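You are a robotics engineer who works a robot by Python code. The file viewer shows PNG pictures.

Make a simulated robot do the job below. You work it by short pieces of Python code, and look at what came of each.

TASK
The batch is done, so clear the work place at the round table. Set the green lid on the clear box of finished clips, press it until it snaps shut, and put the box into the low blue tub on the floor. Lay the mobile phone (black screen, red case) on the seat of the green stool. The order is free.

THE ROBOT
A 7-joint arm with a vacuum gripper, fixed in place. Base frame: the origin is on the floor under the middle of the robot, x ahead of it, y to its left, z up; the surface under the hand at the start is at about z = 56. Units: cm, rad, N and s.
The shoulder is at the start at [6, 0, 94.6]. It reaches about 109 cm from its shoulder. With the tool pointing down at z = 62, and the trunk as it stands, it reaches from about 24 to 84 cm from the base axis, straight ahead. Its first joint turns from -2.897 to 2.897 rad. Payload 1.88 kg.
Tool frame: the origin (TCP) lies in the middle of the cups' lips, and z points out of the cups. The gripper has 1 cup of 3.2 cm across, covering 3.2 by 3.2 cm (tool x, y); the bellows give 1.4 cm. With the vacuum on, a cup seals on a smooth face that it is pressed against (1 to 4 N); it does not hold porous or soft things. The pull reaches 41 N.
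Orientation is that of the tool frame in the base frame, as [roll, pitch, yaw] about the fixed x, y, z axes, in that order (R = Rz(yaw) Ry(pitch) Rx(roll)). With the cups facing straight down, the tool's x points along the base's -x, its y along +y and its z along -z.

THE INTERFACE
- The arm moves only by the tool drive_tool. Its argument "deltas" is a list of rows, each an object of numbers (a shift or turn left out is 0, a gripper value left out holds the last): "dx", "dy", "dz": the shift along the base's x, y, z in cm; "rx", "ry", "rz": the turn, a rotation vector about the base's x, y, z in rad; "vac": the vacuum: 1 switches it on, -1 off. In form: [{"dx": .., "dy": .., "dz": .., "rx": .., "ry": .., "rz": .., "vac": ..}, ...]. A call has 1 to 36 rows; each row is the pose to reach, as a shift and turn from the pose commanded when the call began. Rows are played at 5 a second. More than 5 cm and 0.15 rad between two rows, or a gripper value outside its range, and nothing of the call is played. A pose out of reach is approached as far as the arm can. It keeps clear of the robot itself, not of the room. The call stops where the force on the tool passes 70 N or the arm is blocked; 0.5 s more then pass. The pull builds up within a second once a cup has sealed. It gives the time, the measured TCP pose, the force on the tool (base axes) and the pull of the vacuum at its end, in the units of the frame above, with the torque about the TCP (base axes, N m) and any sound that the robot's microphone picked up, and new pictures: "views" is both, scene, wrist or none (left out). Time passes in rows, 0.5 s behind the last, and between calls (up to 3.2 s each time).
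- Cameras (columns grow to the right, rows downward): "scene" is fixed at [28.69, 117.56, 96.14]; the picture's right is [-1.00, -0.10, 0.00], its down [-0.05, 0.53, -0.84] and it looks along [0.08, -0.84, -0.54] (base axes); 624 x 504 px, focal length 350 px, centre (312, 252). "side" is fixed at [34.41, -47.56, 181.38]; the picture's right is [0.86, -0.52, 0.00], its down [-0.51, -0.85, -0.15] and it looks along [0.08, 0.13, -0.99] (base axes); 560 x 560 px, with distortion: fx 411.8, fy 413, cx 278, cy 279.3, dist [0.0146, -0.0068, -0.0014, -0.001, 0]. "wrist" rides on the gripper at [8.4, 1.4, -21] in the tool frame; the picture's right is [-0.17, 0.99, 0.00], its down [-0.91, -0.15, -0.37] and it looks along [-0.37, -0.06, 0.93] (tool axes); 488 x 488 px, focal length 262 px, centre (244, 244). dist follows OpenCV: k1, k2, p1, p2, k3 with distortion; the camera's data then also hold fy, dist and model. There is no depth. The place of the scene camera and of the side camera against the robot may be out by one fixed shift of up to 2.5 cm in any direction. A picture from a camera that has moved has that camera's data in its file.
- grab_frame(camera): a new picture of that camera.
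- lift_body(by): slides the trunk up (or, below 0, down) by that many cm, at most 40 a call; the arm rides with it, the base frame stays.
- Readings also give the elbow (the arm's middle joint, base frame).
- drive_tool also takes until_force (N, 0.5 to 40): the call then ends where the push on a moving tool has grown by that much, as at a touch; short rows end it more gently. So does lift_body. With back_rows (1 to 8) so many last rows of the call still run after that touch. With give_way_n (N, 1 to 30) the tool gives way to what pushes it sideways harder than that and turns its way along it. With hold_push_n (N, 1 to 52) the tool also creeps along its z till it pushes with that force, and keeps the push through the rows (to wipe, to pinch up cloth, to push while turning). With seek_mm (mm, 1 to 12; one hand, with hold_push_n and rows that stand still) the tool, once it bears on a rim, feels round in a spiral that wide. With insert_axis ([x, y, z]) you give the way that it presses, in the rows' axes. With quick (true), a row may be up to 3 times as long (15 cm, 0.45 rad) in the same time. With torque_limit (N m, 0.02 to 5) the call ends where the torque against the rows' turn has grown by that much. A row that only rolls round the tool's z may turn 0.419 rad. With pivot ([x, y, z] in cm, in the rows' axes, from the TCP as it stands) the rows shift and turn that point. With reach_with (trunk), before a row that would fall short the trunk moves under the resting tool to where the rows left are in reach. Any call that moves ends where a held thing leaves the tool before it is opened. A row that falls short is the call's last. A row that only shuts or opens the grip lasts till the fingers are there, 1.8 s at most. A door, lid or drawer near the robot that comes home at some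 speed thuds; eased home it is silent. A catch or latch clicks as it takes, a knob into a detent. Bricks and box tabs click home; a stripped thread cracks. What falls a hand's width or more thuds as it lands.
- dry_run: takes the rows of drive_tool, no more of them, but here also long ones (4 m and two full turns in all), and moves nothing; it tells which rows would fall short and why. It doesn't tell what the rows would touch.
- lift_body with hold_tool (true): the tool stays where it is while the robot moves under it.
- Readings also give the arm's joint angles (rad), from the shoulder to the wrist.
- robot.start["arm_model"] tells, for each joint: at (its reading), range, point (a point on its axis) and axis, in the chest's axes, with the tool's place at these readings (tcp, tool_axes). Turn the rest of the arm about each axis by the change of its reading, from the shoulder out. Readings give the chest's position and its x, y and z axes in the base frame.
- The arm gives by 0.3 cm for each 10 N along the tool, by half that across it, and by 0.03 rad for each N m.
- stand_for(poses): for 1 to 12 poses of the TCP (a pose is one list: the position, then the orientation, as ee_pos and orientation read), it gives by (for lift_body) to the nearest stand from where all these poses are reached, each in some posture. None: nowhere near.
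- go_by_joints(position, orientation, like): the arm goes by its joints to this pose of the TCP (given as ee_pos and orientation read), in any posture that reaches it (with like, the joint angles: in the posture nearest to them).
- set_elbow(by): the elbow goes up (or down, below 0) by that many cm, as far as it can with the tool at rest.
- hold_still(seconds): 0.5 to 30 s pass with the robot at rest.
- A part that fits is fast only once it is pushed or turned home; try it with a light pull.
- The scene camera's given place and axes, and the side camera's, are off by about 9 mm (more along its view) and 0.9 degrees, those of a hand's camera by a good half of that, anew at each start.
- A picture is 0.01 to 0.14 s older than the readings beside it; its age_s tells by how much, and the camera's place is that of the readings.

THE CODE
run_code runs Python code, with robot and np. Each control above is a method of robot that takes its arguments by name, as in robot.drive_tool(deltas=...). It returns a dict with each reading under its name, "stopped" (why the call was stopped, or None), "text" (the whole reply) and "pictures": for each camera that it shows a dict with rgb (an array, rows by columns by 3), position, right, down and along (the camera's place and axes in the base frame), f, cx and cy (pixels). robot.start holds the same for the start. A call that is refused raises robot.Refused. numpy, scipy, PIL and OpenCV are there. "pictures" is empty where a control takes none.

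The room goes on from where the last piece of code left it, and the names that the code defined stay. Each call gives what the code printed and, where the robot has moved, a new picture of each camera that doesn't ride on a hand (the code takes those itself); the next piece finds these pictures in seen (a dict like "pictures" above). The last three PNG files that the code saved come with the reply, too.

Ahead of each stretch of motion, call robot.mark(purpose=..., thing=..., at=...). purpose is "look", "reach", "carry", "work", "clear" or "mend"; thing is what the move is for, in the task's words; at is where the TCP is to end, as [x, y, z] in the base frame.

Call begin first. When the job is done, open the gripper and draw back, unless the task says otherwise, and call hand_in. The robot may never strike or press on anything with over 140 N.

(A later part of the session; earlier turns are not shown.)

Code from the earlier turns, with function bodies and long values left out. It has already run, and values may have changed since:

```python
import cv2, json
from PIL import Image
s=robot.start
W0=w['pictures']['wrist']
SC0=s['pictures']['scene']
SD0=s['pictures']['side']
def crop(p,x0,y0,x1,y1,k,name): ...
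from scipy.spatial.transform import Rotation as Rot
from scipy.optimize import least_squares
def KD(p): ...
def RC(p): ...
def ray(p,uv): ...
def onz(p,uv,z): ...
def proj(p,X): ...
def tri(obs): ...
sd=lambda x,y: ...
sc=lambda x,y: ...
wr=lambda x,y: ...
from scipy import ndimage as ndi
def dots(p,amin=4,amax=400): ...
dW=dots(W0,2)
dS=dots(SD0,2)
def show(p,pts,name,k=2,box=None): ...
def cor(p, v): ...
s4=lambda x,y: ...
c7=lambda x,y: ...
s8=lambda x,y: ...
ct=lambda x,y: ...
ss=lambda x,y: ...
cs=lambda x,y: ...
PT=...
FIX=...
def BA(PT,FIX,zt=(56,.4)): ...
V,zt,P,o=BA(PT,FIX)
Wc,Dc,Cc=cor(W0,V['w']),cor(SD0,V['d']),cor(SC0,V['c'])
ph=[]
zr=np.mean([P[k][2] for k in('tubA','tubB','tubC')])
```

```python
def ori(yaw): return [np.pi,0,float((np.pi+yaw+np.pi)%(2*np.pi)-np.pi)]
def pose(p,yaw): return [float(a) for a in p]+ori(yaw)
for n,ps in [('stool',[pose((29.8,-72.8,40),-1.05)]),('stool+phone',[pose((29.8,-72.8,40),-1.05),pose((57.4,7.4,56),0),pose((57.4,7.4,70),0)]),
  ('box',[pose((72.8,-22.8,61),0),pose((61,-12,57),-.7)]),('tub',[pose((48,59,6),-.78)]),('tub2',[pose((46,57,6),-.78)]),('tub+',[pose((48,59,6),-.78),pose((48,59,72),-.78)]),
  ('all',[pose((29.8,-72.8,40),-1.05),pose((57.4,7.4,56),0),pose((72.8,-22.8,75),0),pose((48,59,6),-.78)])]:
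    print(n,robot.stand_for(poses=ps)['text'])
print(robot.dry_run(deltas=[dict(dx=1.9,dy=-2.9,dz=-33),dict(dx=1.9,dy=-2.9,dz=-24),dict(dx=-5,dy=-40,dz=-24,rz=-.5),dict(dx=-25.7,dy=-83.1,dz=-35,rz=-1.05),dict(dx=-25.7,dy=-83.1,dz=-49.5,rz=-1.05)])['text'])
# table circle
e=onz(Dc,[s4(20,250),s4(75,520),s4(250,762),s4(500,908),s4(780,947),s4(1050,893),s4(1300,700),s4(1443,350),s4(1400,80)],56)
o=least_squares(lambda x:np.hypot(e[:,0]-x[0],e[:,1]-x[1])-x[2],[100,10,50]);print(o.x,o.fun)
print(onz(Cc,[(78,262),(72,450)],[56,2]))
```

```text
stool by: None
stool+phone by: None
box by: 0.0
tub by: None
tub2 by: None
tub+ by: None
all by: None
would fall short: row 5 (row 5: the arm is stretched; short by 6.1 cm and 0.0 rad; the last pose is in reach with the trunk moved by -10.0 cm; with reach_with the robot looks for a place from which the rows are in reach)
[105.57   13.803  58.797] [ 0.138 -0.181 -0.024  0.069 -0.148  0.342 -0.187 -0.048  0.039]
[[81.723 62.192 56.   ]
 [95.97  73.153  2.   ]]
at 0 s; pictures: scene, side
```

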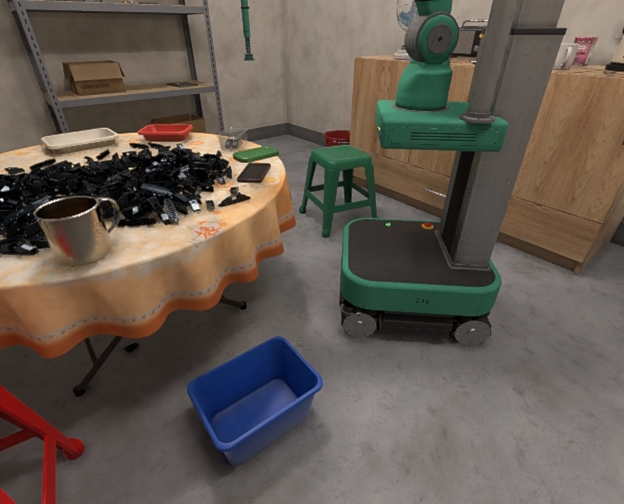

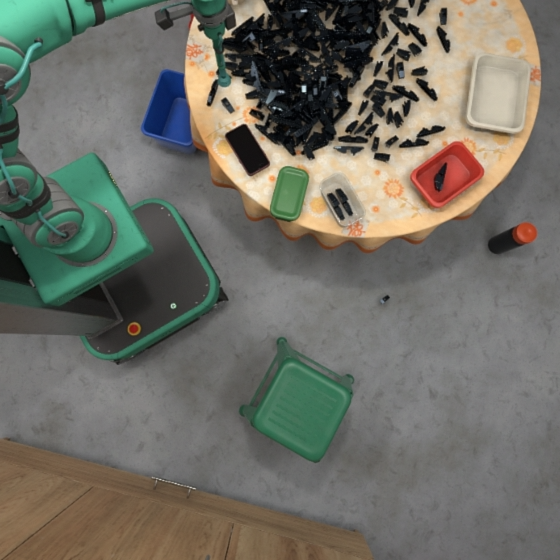

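```python
AM=s['arm_model']
q0=np.array(AM['at']);RG=np.array(AM['range']);PTS=np.array(AM['point']);AX=np.array(AM['axis']);AX/=np.linalg.norm(AX,axis=1)[:,None]
def fk(q,cz=94.53,all=False):
    R=np.eye(3);t=np.array([0.06,0.01,cz]);js=[]
    for i in range(7):
        js.append(R@PTS[i]+t)
        Ri=Rot.from_rotvec(AX[i]*(q[i]-q0[i])).as_matrix()
        t=t+R@(PTS[i]-Ri@PTS[i]);R=R@Ri
    p=R@np.array(AM['tcp'])+t;Rt=R@np.array(AM['tool_axes']).T
    return (p,Rt,np.array(js)) if all else (p,Rt)
def Ryaw(y): return Rot.from_euler('xyz',ori(y)).as_matrix()
def ik(p,R,cz,qs):
    def r(q):
        a,b=fk(q,cz);return np.r_[a-p,30*Rot.from_matrix(b@R.T).as_rotvec(),0.05*(q-qs)]
    o=least_squares(r,np.clip(qs,RG[:,0]+1e-3,RG[:,1]-1e-3),bounds=(RG[:,0],RG[:,1]));return o.x,np.linalg.norm(o.fun[:6])
for n,p,y in [('stool',(29.8,-72.8,40),-1.05),('box',(72.8,-22.8,61),0),('boxhi',(72.8,-22.8,75),0),('phone',(57.4,7.4,66),0),('tub',(48.5,58.5,6),-.78),('tub',(46,56,6),-.78),('tubhi',(48.5,58.5,45),-.78)]:
    for by in (0,-10,-15,-20,-30,-38.5):
        qs=q0.copy();qs[0]=-np.arctan2(p[1],p[0]-6);qs[6]=-y-qs[0]-.4
        q,e=ik(np.array(p),Ryaw(y),94.53+by,qs)
        wrist=np.array(p)+[0,0,30.6];d=np.linalg.norm(wrist-[6,0,94.6+by])
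        print(n,by,q,round(e,2),round(d,1))
print([np.linalg.norm(PTS[b]-PTS[a]) for a,b in((1,2),(2,3),(3,5))])
for p in [(48.5,58.5,6),(46,56,6),(44,54,7)]:
    d=np.array(p)-s['ee_pos']
    print(robot.dry_run(deltas=[dict(dx=d[0],dy=d[1],dz=-10,rz=-.78),dict(dx=d[0],dy=d[1],dz=d[2],rz=-.78)])['text'])
    print(robot.stand_for(poses=[pose(p,-.78)])['text'])
```

```text
stool 0 [ 1.255  1.877 -0.196  0.3   -0.376  1.336 -0.581] 1.24 80.3
stool -10 [ 1.255  1.559 -0.051  0.47  -0.39   1.375 -0.594] 0.0 77.9
stool -15 [ 1.255  1.413  0.002  0.556 -0.393  1.384 -0.598] 0.0 77.1
stool -20 [ 1.255  1.314  0.017  0.601 -0.411  1.431 -0.615] 0.0 76.7
stool -30 [ 1.255  1.204 -0.012  0.606 -0.478  1.604 -0.682] 0.0 76.8
stool -38.5 [ 1.255  1.22  -0.101  0.488 -0.592  1.861 -0.796] 0.0 78.0
box 0 [ 0.329  0.972  0.238  0.937 -0.32   1.168 -0.647] 0.0 70.6
box -10 [ 0.328  0.859  0.188  0.955 -0.379  1.344 -0.707] 0.0 70.9
box -15 [ 0.328  0.827  0.151  0.94  -0.419  1.452 -0.746] 0.0 71.6
box -20 [ 0.328  0.811  0.105  0.904 -0.467  1.576 -0.794] 0.0 72.6
box -30 [ 0.328  0.852 -0.017  0.746 -0.609  1.897 -0.937] 0.0 75.6
box -38.5 [ 0.328  1.102 -0.196  0.301 -0.982  2.495 -1.309] 0.36 79.0
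boxhi 0 [ 0.328  0.832  0.159  0.944 -0.41   1.43  -0.738] 0.0 71.4
boxhi -10 [ 0.328  0.814  0.062  0.858 -0.514  1.689 -0.841] 0.0 73.6
boxhi -15 [ 0.328  0.842 -0.002  0.77  -0.59   1.858 -0.918] 0.0 75.2
boxhi -20 [ 0.328  0.917 -0.086  0.62  -0.71   2.087 -1.038] 0.0 77.1
boxhi -30 [ 0.328  1.035 -0.197  0.3   -1.024  2.55  -1.352] 2.32 81.6
boxhi -38.5 [ 0.328  0.934 -0.197  0.3   -1.068  2.604 -1.396] 5.82 86.2
phone 0 [-0.144  0.322  0.555  1.557 -0.216  0.825 -0.071] 0.0 52.0
phone -10 [-0.144  0.215  0.444  1.582 -0.284  1.054 -0.139] 0.0 53.3
phone -15 [-0.144  0.18   0.385  1.571 -0.324  1.181 -0.179] 0.0 54.6
phone -20 [-0.144  0.159  0.325  1.543 -0.369  1.315 -0.224] 0.0 56.4
phone -30 [-0.144  0.157  0.203  1.438 -0.478  1.605 -0.333] 0.0 61.0
phone -38.5 [-0.144  0.205  0.093  1.291 -0.604  1.887 -0.46 ] 0.0 65.9
tub 0 [-0.943  2.059  0.106  0.299 -0.141  0.554  1.582] 12.22 92.7
tub -10 [-0.943  2.059 -0.031  0.3   -0.207  0.796  1.516] 6.64 86.8
tub -15 [-0.943  2.059 -0.108  0.299 -0.247  0.934  1.476] 4.35 84.1
tub -20 [-0.943  2.059 -0.189  0.3   -0.29   1.077  1.433] 2.39 81.7
tub -30 [-0.943  1.706 -0.004  0.483 -0.304  1.121  1.419] 0.0 77.5
tub -38.5 [-0.943  1.387  0.145  0.688 -0.291  1.079  1.432] 0.0 74.9
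tub 0 [-0.951  2.059  0.131  0.299 -0.144  0.564  1.587] 10.11 90.0
tub -10 [-0.951  2.059 -0.011  0.299 -0.215  0.823  1.516] 4.42 83.9
tub -15 [-0.951  2.059 -0.091  0.3   -0.257  0.969  1.474] 2.09 81.1
tub -20 [-0.951  2.059 -0.176  0.302 -0.303  1.119  1.428] 0.1 78.6
tub -30 [-0.951  1.464  0.197  0.7   -0.24   0.91   1.491] 0.0 74.3
tub -38.5 [-0.951  1.22   0.275  0.848 -0.246  0.931  1.485] 0.0 71.5
tubhi 0 [-0.943  1.373  0.149  0.697 -0.292  1.081  1.432] 0.0 74.8
tubhi -10 [-0.943  1.148  0.191  0.819 -0.315  1.155  1.408] 0.0 72.9
tubhi -15 [-0.943  1.065  0.188  0.853 -0.336  1.218  1.387] 0.0 72.4
tubhi -20 [-0.943  0.998  0.173  0.872 -0.362  1.296  1.361] 0.0 72.3
tubhi -30 [-0.943  0.915  0.111  0.857 -0.434  1.495  1.289] 0.0 73.1
tubhi -38.5 [-0.943  0.907  0.028  0.774 -0.527  1.722  1.196] 0.0 74.9
[np.float64(19.82513556069668), np.float64(20.22248501050254), np.float64(38.45951117734078)]
would fall short: row 2 (row 2: the arm is stretched; short by 26.8 cm and 0.0 rad; the last pose is in reach with the trunk moved by -30.0 cm; with reach_with the robot looks for a place from which the rows are in reach)
by: None
would fall short: row 2 (row 2: the arm would meet the robot's body; short by 19.9 cm and 0.0 rad; the last pose is in reach with the trunk moved by -20.0 cm; with reach_with the robot looks for a place from which the rows are in reach)
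by: -30.0
would fall short: row 2 (row 2: the arm would meet the robot's body; short by 15.0 cm and 0.0 rad; the last pose is in reach with the trunk moved by -15.0 cm; with reach_with the robot looks for a place from which the rows are in reach)
by: -30.0
at 0 s; pictures: scene, side
```

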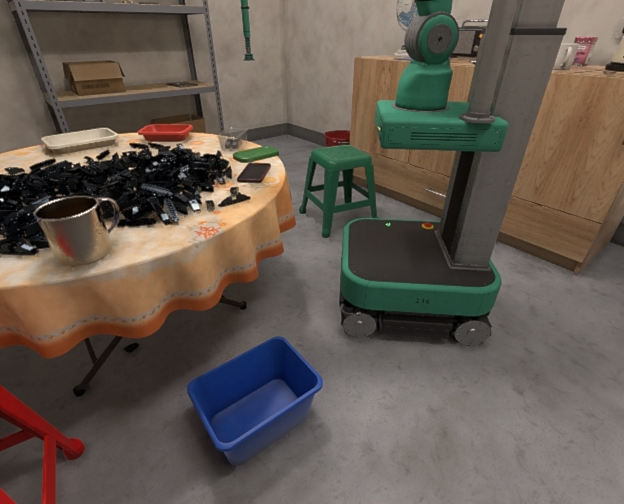

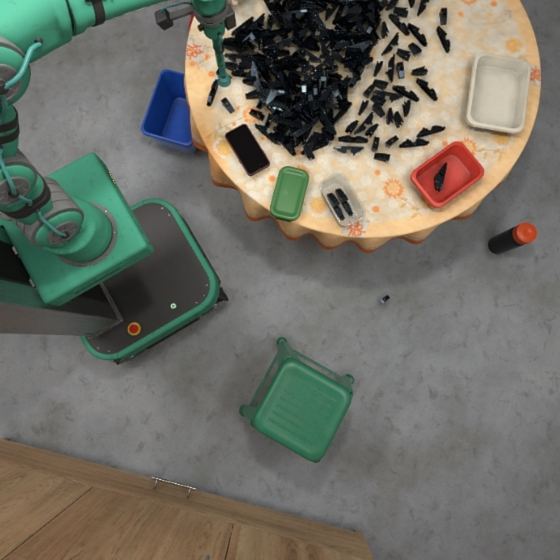

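```python
from scipy.interpolate import BSpline
last=s; WP=[W0]; LOG=[]
def cur():
    p=np.array(last['ee_pos'],float);R=Rot.from_euler('xyz',last['orientation']).as_matrix()
    return p,R
def yaw_of(R): return np.arctan2(-R[1,0],-R[0,0])
def rep(r):
    global last
    last=r;LOG.append(r);print(r['text']);return r
def mkrows(ctrl,yaw=None,vmax=4.4,rmax=.13,acc=3,yawspan=(0,1),nmin=2,vac=None,p0=None):
    # smooth B-spline from the present pose over control points, eased at both ends
    p,R=cur()
    if p0 is not None: p=np.array(p0,float)
    C=np.vstack([p,ctrl]);n=len(C);k=min(2,n-1)
    t=np.r_[np.zeros(k),np.linspace(0,1,n-k+1),np.ones(k)]
    X=BSpline(t,C,k)(np.linspace(0,1,800));L=np.r_[0,np.cumsum(np.linalg.norm(np.diff(X,axis=0),axis=1))]
    dy=0 if yaw is None else yaw-yaw_of(R)
    for N in range(nmin,37):
        i=np.arange(N);v=np.minimum(1,np.minimum((i+1)/(acc+1),(N-i)/(acc+1)));u=np.cumsum(v)/v.sum()
        w=np.clip((u-yawspan[0])/(yawspan[1]-yawspan[0]),0,1)
        if np.diff(np.r_[0,u]).max()*L[-1]<=vmax and np.diff(np.r_[0,w]).max()*abs(dy)<=rmax: break
    else: raise ValueError('too long %f'%L[-1])
    Q=np.array([np.interp(u*L[-1],L,X[:,j]) for j in range(3)]).T
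    rows=[dict(dx=float(a[0]-p[0]),dy=float(a[1]-p[1]),dz=float(a[2]-p[2]),rz=float(dy*b)) for a,b in zip(Q,w)]
    if vac is not None: rows[0]['vac']=vac
    return rows,Q
def wshot(name='w.png'):
    w=robot.grab_frame(camera='wrist')['pictures']['wrist'];w['ee']=np.array(last['ee_pos']);w['ori']=np.array(last['orientation']);WP.append(w)
    if name: crop(w,0,0,488,488,2,name)
    return w
W0['ee']=np.array(s['ee_pos']);W0['ori']=np.array(s['orientation'])
robot.mark(purpose='reach',thing='mobile phone',at=[57.4,7.4,56.8])
rep(robot.lift_body(by=-15))
W1=wshot('a.png')
rows,Q=mkrows([[57.4,7.4,65],[57.4,7.4,58.6]],yaw=0)
rep(robot.drive_tool(deltas=rows))
W2=wshot('b.png')
```

```text
t: 2.4
ee_pos: [55.58, 10.32, 74.74]
orientation: [-3.141, 0.0, 3.141]
contact_force: [-0.5, -0.8, 0.1]
torque: [-0.01, -0.02, -0.01]
pull: 0.1
joint angles: [-0.204, 0.112, 0.295, 1.548, -0.401, 1.403, -0.195]
elbow: [19.37, 2.8, 115.88]
trunk travel left (down, up): [-23.9, 35.1]
chest position: [0.03, -0.02, 79.66]
chest axes: [[1.0, 0.0, -0.0005], [0.0, 1.0, -0.0005], [0.0005, 0.0005, 1.0]]
t: 4.3
ee_pos: [57.31, 7.26, 58.59]
orientation: [-3.141, -0.001, 3.141]
contact_force: [-0.3, 0.1, 0.7]
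torque: [0.05, -0.01, -0.03]
pull: 0.0
joint angles: [-0.14, 0.232, 0.473, 1.587, -0.265, 0.993, -0.124]
elbow: [26.09, 2.76, 111.51]
joints allow a turn about the tool's z of: [3.142, -2.793]
trunk travel left (down, up): [-23.9, 35.1]
chest position: [0.04, -0.02, 79.65]
chest axes: [[1.0, 0.0, -0.0006], [0.0, 1.0, -0.0005], [0.0006, 0.0005, 1.0]]
at 4 s; pictures: scene, side, a.png, b.png
```

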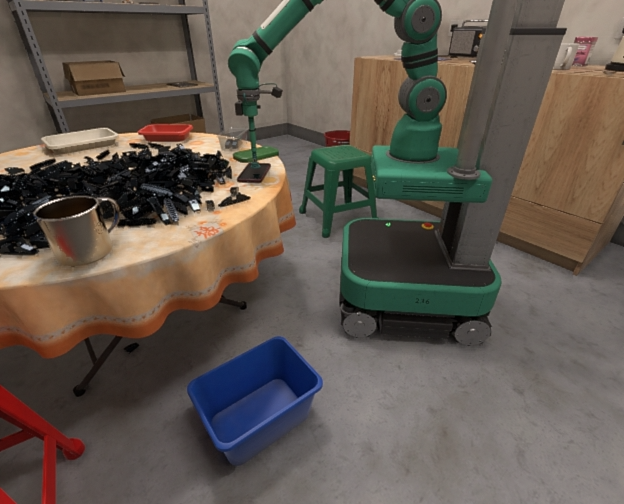

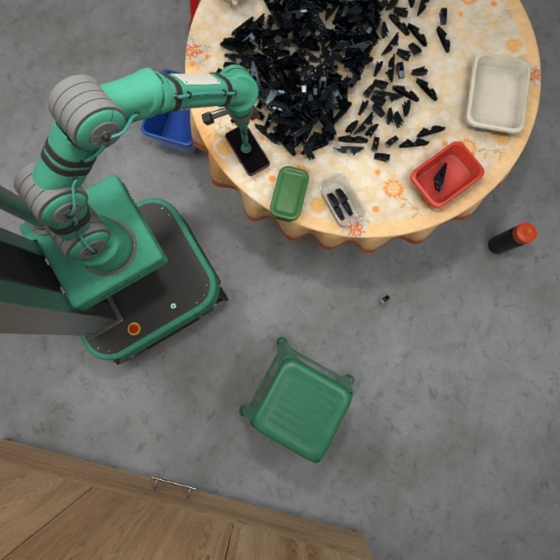

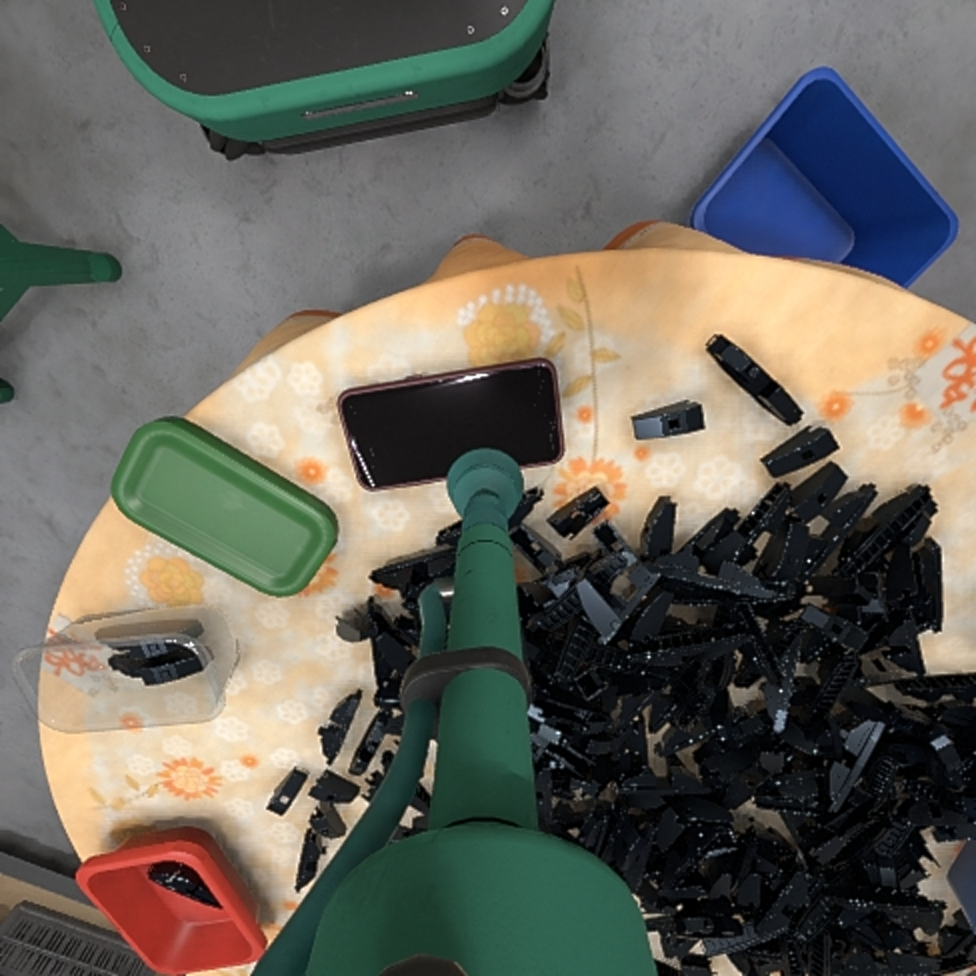

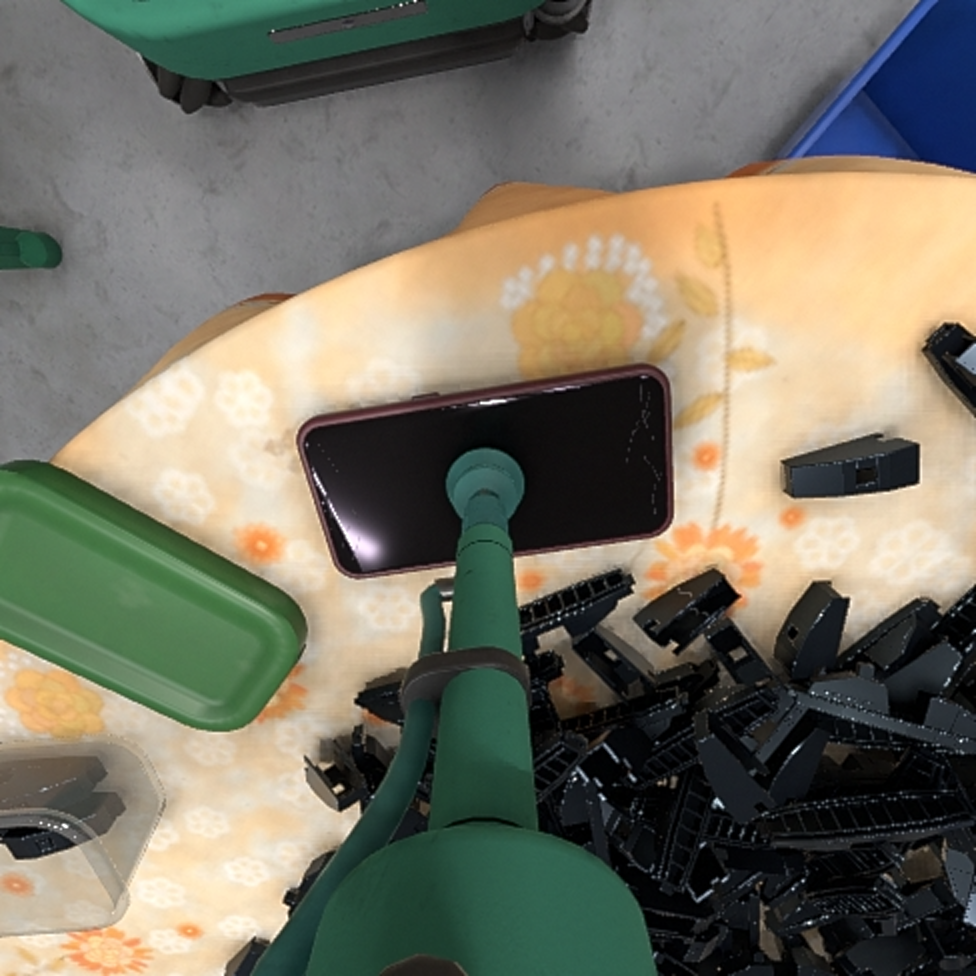

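```python
print(onz(cor(W2,V['w']),[wr(292,420),wr(670,360),wr(676,538),wr(335,582)],56.9).mean(0))
rows=[dict(dz=-0.35*(i+1),vac=1) for i in range(9)]
rep(robot.drive_tool(deltas=rows,until_force=3.5))
```

```text
[57.691  7.436 56.9  ]
t: 6.0
ee_pos: [57.23, 7.14, 57.33]
orientation: [-3.141, 0.0, 3.141]
contact_force: [0.7, -0.4, -0.2]
torque: [0.03, -0.02, -0.01]
pull: 40.8
joint angles: [-0.141, 0.244, 0.485, 1.587, -0.257, 0.963, -0.115]
elbow: [26.6, 2.88, 111.12]
joints allow a turn about the tool's z of: [3.142, -2.793]
trunk travel left (down, up): [-24.0, 35.0]
chest position: [0.0, 0.04, 79.61]
chest axes: [[1.0, 0.0, 0.0007], [0.0, 1.0, -0.0003], [-0.0007, 0.0003, 1.0]]
stopped in row 6: the force on the tool changed by as much as was asked; the commanded pose now lies on the row's line, as far along as the tool got
at 6 s; pictures: scene, side
```

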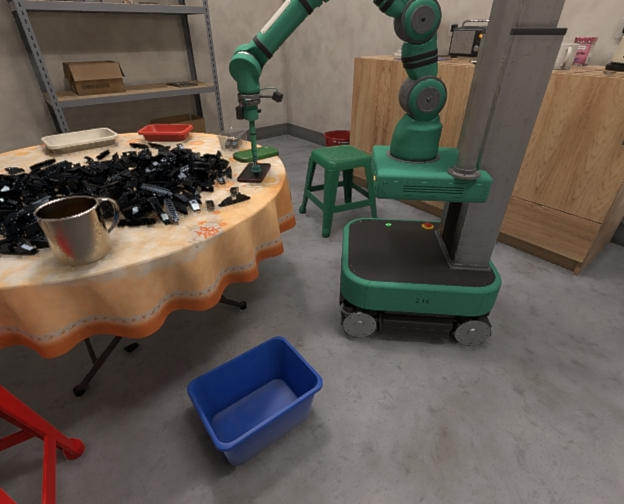

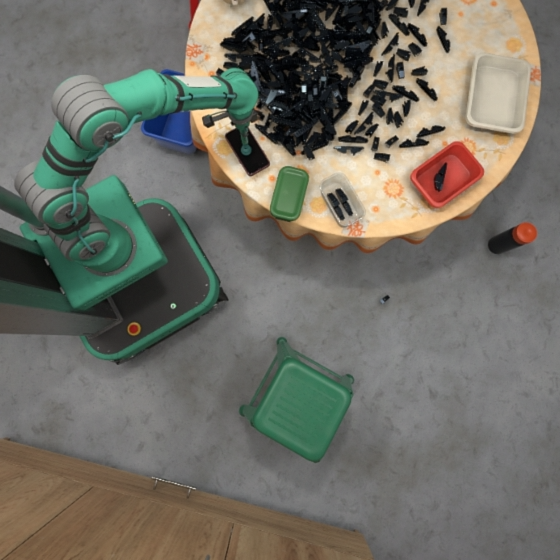

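```python
W3=wshot(None)
rows,Q=mkrows([[57.2,7.1,66.5],[45,-30,66.5],[29.4,-71.6,58],[29.4,-71.6,44.5]],yaw=-1.04,yawspan=(.08,.88))
d=robot.dry_run(deltas=rows);print(len(rows),d['text'])
if 'would fall short' not in d['text']:
    robot.mark(purpose='carry',thing='mobile phone',at=[29.4,-71.6,41.2])
    rep(robot.drive_tool(deltas=rows))
    W4=wshot('a.png')
```

```text
26 every row is in reach
t: 11.6
ee_pos: [29.42, -71.47, 44.47]
orientation: [-3.14, 0.005, 2.099]
contact_force: [0.7, 0.4, -2.2]
torque: [0.02, 0.02, 0.01]
pull: 40.8
joint angles: [1.253, 1.199, 0.15, 0.651, -0.379, 1.344, -0.592]
elbow: [18.24, -36.42, 87.36]
joints allow a turn about the tool's z of: [3.665, -2.269]
trunk travel left (down, up): [-24.0, 35.0]
chest position: [0.01, 0.04, 79.61]
chest axes: [[1.0, -0.0001, 0.0005], [0.0001, 1.0, -0.0002], [-0.0005, 0.0002, 1.0]]
at 12 s; pictures: scene, side, a.png
```

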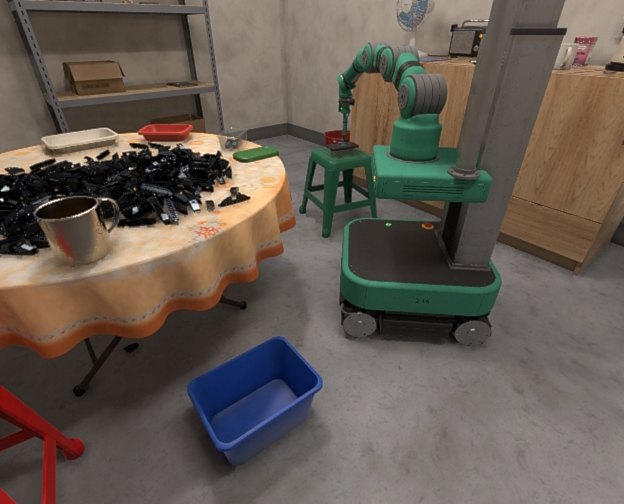

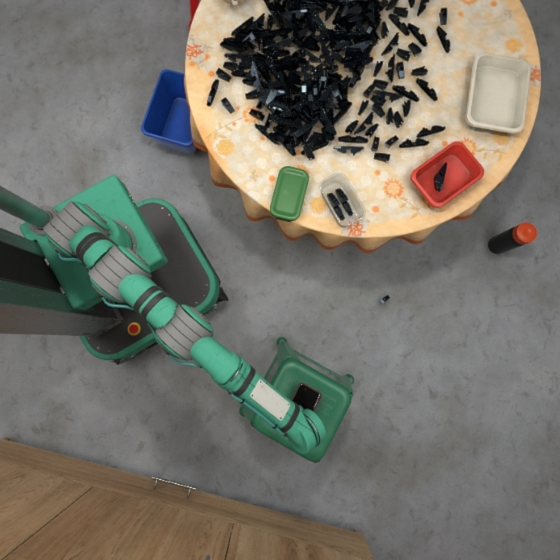

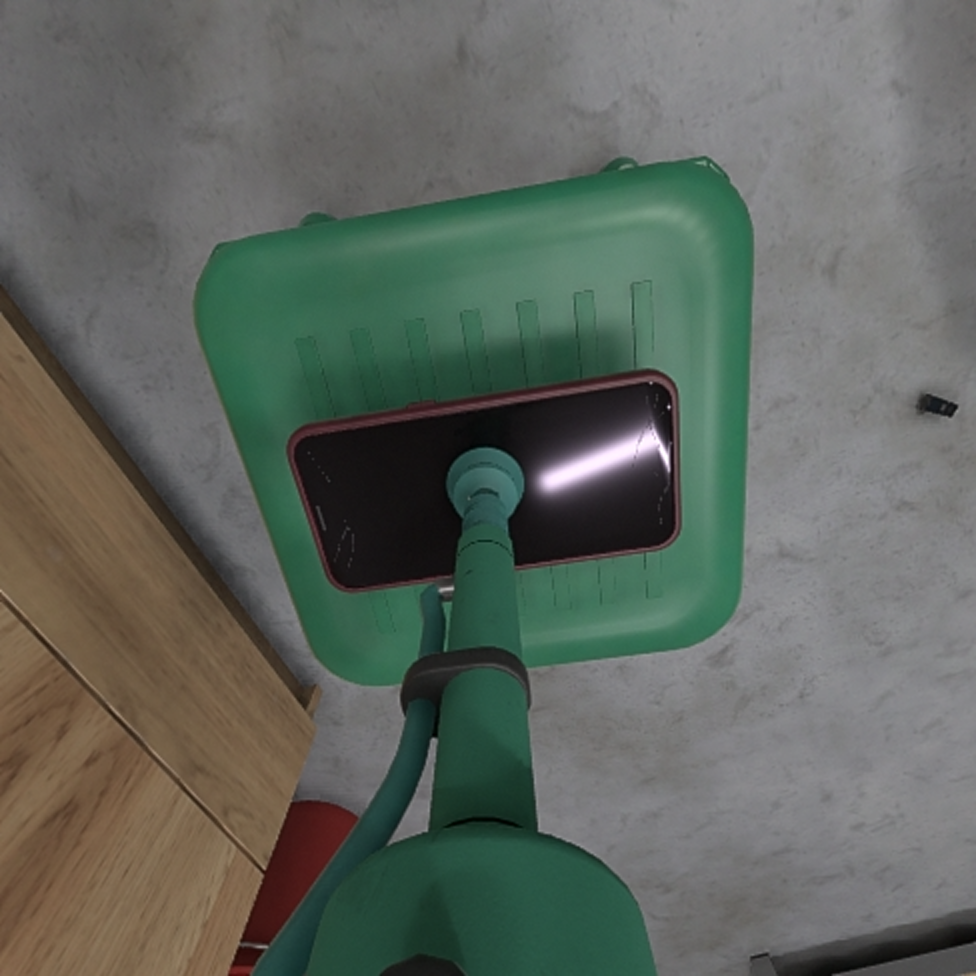

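```python
print(onz(cor(W4,V['w']),[wr(305,337),wr(642,281),wr(654,597),wr(388,632)],40.2).mean(0))
rows=[dict(dz=-0.35*(i+1)) for i in range(17)]
rep(robot.drive_tool(deltas=rows,until_force=3.5))
W5=wshot('a.png')
```

```text
[ 30.684 -72.553  40.2  ]
t: 14.2
ee_pos: [29.38, -71.55, 41.5]
orientation: [-3.14, 0.005, 2.099]
contact_force: [-0.4, 0.8, -1.4]
torque: [0.02, 0.04, 0.0]
pull: 40.4
joint angles: [1.253, 1.251, 0.152, 0.623, -0.367, 1.312, -0.581]
elbow: [18.29, -37.22, 85.44]
joints allow a turn about the tool's z of: [3.665, -2.443]
trunk travel left (down, up): [-24.0, 35.0]
chest position: [0.01, 0.04, 79.61]
chest axes: [[1.0, 0.0, 0.0005], [0.0, 1.0, -0.0002], [-0.0005, 0.0002, 1.0]]
stopped in row 11: the force on the tool changed by as much as was asked; the commanded pose now lies on the row's line, as far along as the tool got
at 14 s; pictures: scene, side, a.png
```

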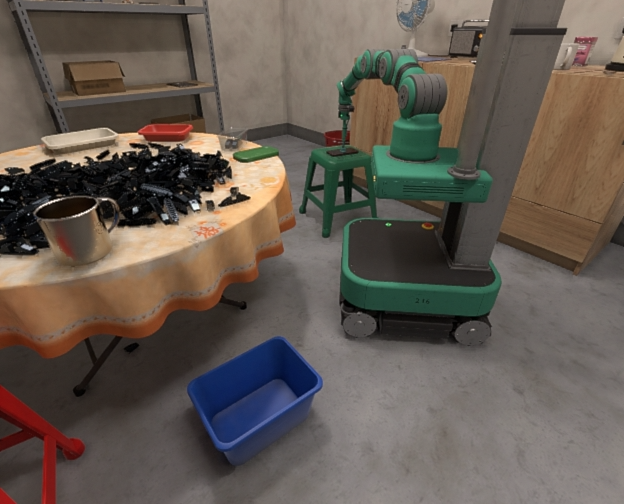

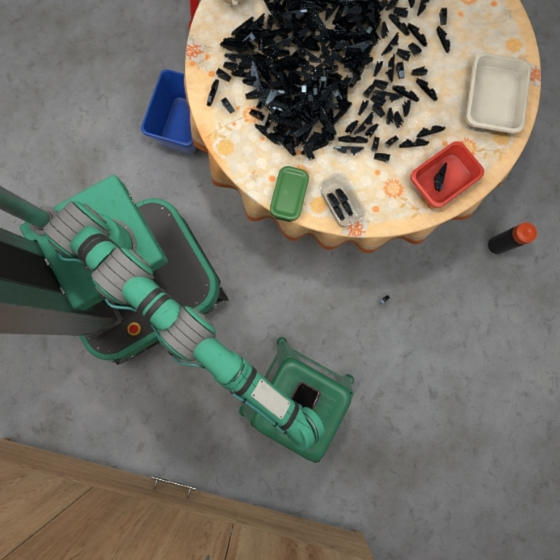

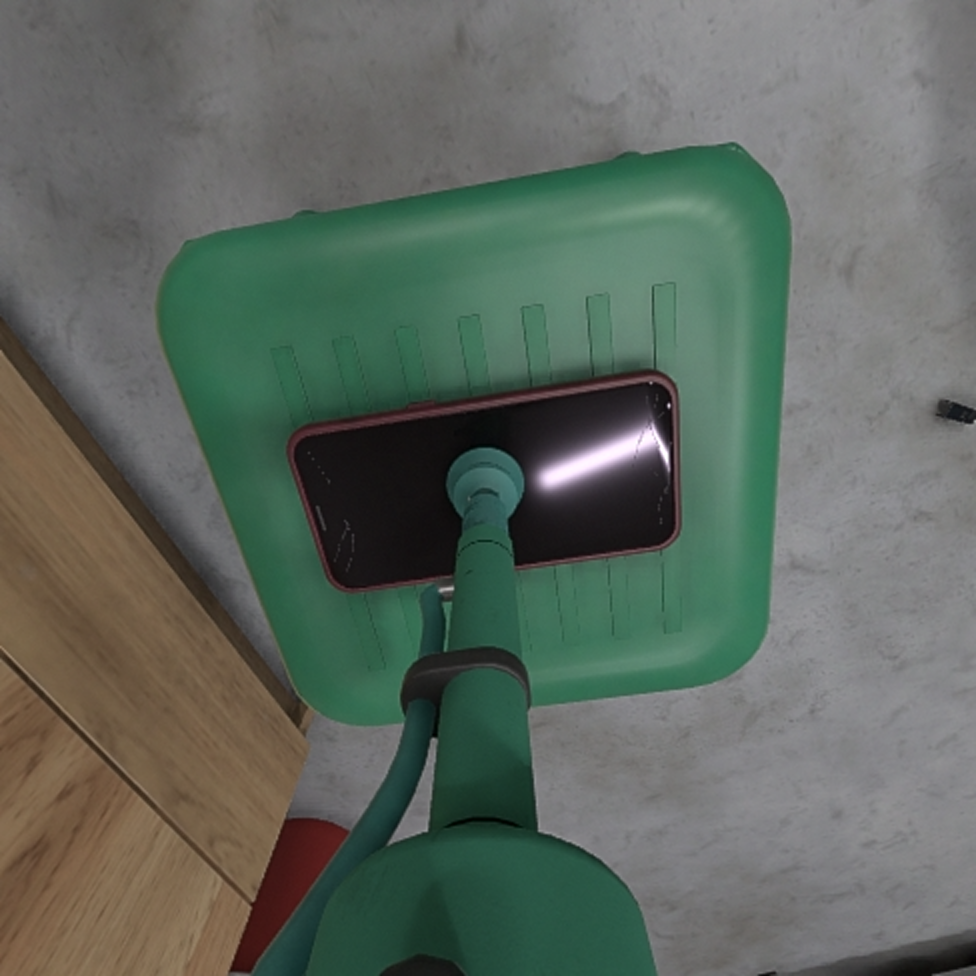

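```python
crop(W0,55,250,165,330,11,'a.png')
crop(W1,0,285,130,385,10,'b.png')
# average several side frames to cut the grain
fr=[robot.grab_frame(camera='side')['pictures']['side']['rgb'].astype(float) for i in range(6)]
SD1=dict(SD0);SD1['rgb']=np.mean(fr,0).round().astype(np.uint8)
fr=[robot.grab_frame(camera='scene')['pictures']['scene']['rgb'].astype(float) for i in range(6)]
SC1=dict(SC0);SC1['rgb']=np.mean(fr,0).round().astype(np.uint8)
crop(SD1,310,165,375,235,14,'c.png')
```

```text
at 14 s; pictures: a.png, b.png, c.png
```

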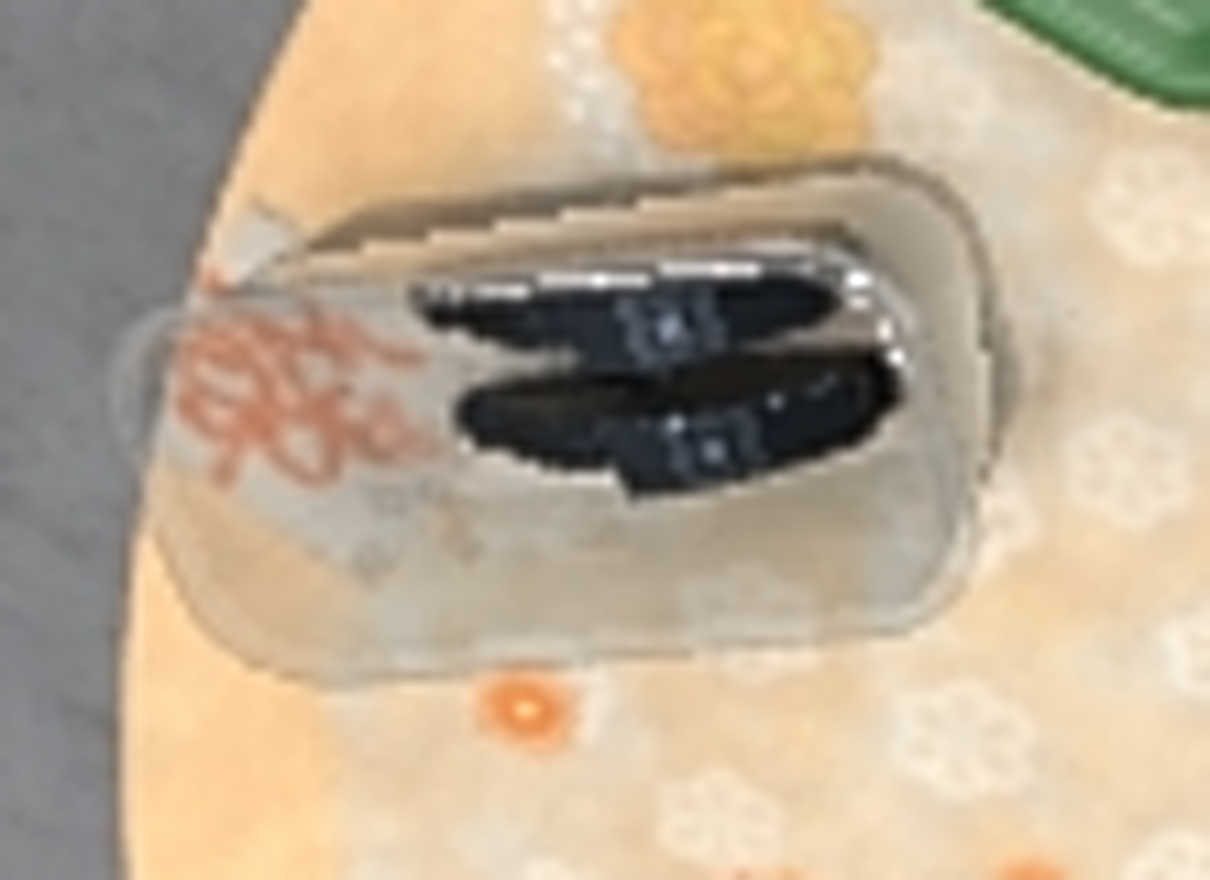

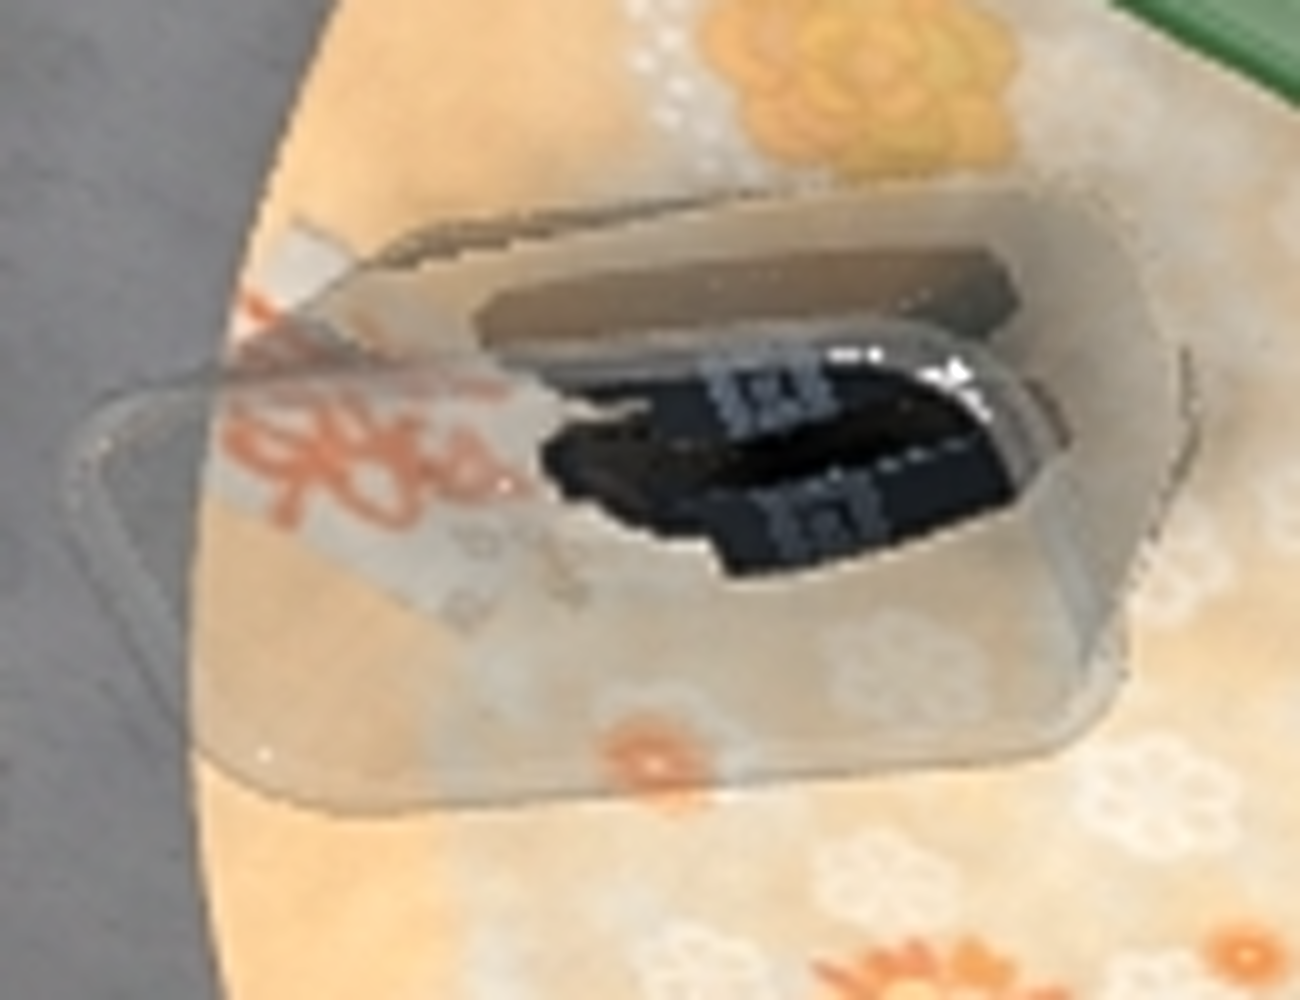

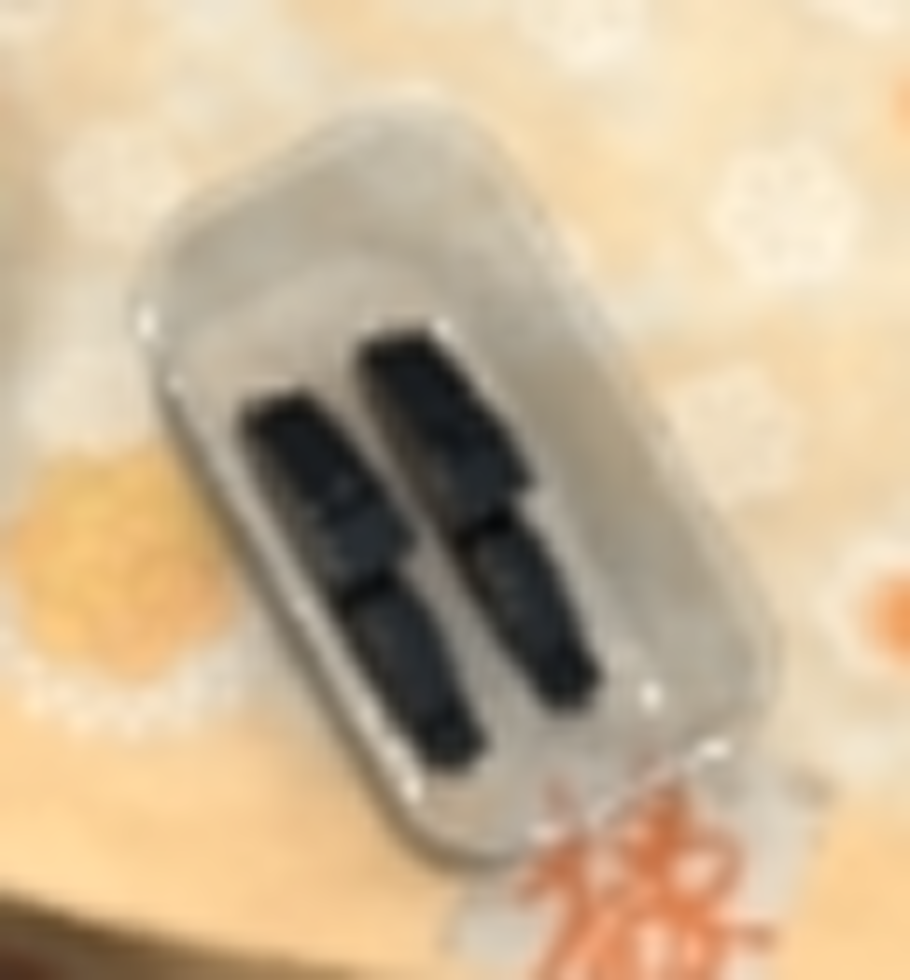

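```python
def sdf(X,cx,cy,th,a,b,r):
    d=X[:,:2]-[cx,cy];u=d@[np.cos(th),np.sin(th)];v=d@[-np.sin(th),np.cos(th)]
    qx=np.abs(u)-(a-r);qy=np.abs(v)-(b-r)
    return np.hypot(np.maximum(qx,0),np.maximum(qy,0))+np.minimum(np.maximum(qx,qy),0)-r
def rr(cx,cy,th,a,b,r,z,n=8,step=.5):
    pts=[]
    for k,(sx,sy) in enumerate([(1,1),(-1,1),(-1,-1),(1,-1)]):
        for t in np.linspace(k*np.pi/2,(k+1)*np.pi/2,n): pts.append((sx*(a-r)+r*np.cos(t),sy*(b-r)+r*np.sin(t)))
    pts=np.array(pts+[pts[0]]);L=np.r_[0,np.cumsum(np.linalg.norm(np.diff(pts,axis=0),axis=1))]
    u=np.arange(0,L[-1],step);pts=np.c_[np.interp(u,L,pts[:,0]),np.interp(u,L,pts[:,1])]
    c,s_=np.cos(th),np.sin(th)
    return np.c_[cx+c*pts[:,0]-s_*pts[:,1],cy+s_*pts[:,0]+c*pts[:,1],np.full(len(pts),z)]
RIM=[('w',W0,np.array([(108,390),(130,330),(200,303),(600,258),(780,243),(870,270),(915,340),(970,560),(940,610),(880,636),(700,655),(400,686),(300,685),(220,645),(165,560),(130,470)])/11+[55,250]),
 ('w',W1,np.array([(60,490),(90,420),(170,388),(350,362),(650,333),(850,315),(950,325),(1030,385),(1070,470),(1125,670),(1100,730),(1030,760),(800,782),(500,808),(370,820),(270,800),(190,745),(110,620)])/10+[0,285]),
 ('d',SD1,np.array([(130,300),(165,220),(270,150),(400,95),(480,120),(570,250),(670,420),(775,620),(765,720),(620,820),(500,865),(420,845),(300,650),(200,470)])/14+[310,165])]
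def fitrim(RIM,V,x0):
    def r(x):
        return np.concatenate([sdf(onz(cor(p,V[c]),uv,x[6]),*x[:6])/(np.linalg.norm(p['position']-np.array([x[0],x[1],x[6]]))/p['f']) for c,p,uv in RIM])
    o=least_squares(r,x0,loss='soft_l1');return o.x,np.sqrt(np.mean(o.fun**2))
BOX,e=fitrim(RIM,V,[72.8,-22.8,1.55,7.7,4.5,2,62]);print('box',BOX,e)
def green_edge(p,seed):
    im=p['rgb'].astype(float);g=(im[...,1]-im[...,0])/(im[...,1]+im[...,0]+1)
    k=4;G=cv2.resize(g,None,fx=k,fy=k,interpolation=cv2.INTER_LINEAR)
    lab,n=ndi.label(G>0.06);m=ndi.binary_fill_holes(lab==lab[int(seed[1]*k),int(seed[0]*k)])
    c=max(cv2.findContours(m.astype(np.uint8),cv2.RETR_EXTERNAL,cv2.CHAIN_APPROX_NONE)[0],key=len)[:,0,:]
    c=(c[::8]+.5)/k
    return c[(c>2).all(1)]
LE=[(c,p,green_edge(p,proj(cor(p,V[c]),[61,-12,57.5])[0])) for c,p in(('w',W0),('w',W1),('w',W2),('d',SD1))]
LID,e=fitrim(LE,V,[61,-12,.8,8,4.8,2,57]);print('lid',LID,e)
```

```text
box [ 73.124 -23.189   1.529   8.28    4.618   2.83   61.85 ] 0.5189312036578467
lid [ 61.193 -11.747   0.781   8.549   5.374   3.54   57.391] 1.1577858970922281
at 14 s; pictures: none, as the robot has not moved
```

```python
robot.mark(purpose='clear',thing='mobile phone',at=[29.4,-71.55,41.5])
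rep(robot.drive_tool(deltas=[dict(vac=-1)]))
if last['pull']<2:
    rows,Q=mkrows([[29.4,-71.5,54],[48,-56,70],[65.3,-28.5,67.5]],yaw=-.85,yawspan=(.15,1))
    d=robot.dry_run(deltas=rows);print(len(rows),d['text'])
    if 'would fall short' not in d['text']:
        robot.mark(purpose='reach',thing='green lid',at=[61.2,-11.8,57.6])
        rep(robot.drive_tool(deltas=rows))
        W6=wshot('a.png')
```

```text
t: 15.8
ee_pos: [29.59, -71.48, 41.4]
orientation: [3.141, 0.003, 2.099]
contact_force: [-1.0, 0.1, 0.2]
mean force: [0.03, 0.07, -0.16]
torque: [0.01, 0.01, 0.0]
pull: 0.0
joint angles: [1.253, 1.251, 0.152, 0.623, -0.367, 1.312, -0.581]
elbow: [18.29, -37.22, 85.44]
joints allow a turn about the tool's z of: [3.665, -2.443]
trunk travel left (down, up): [-24.0, 35.0]
chest position: [0.09, -0.12, 79.61]
chest axes: [[1.0, 0.0, -0.0001], [0.0, 1.0, 0.0012], [0.0001, -0.0012, 1.0]]
19 every row is in reach
t: 20.7
ee_pos: [65.4, -28.52, 67.57]
orientation: [-3.137, 0.001, 2.289]
contact_force: [-0.2, 0.2, 0.0]
torque: [0.01, 0.0, 0.0]
pull: 0.0
joint angles: [0.447, 0.593, 0.229, 1.072, -0.433, 1.484, -0.023]
elbow: [31.58, -12.19, 106.78]
joints allow a turn about the tool's z of: [2.967, -2.967]
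trunk travel left (down, up): [-24.0, 35.0]
chest position: [0.06, -0.07, 79.51]
chest axes: [[1.0, 0.0, -0.0008], [0.0, 1.0, 0.0002], [0.0008, -0.0002, 1.0]]
at 21 s; pictures: scene, side, a.png
```

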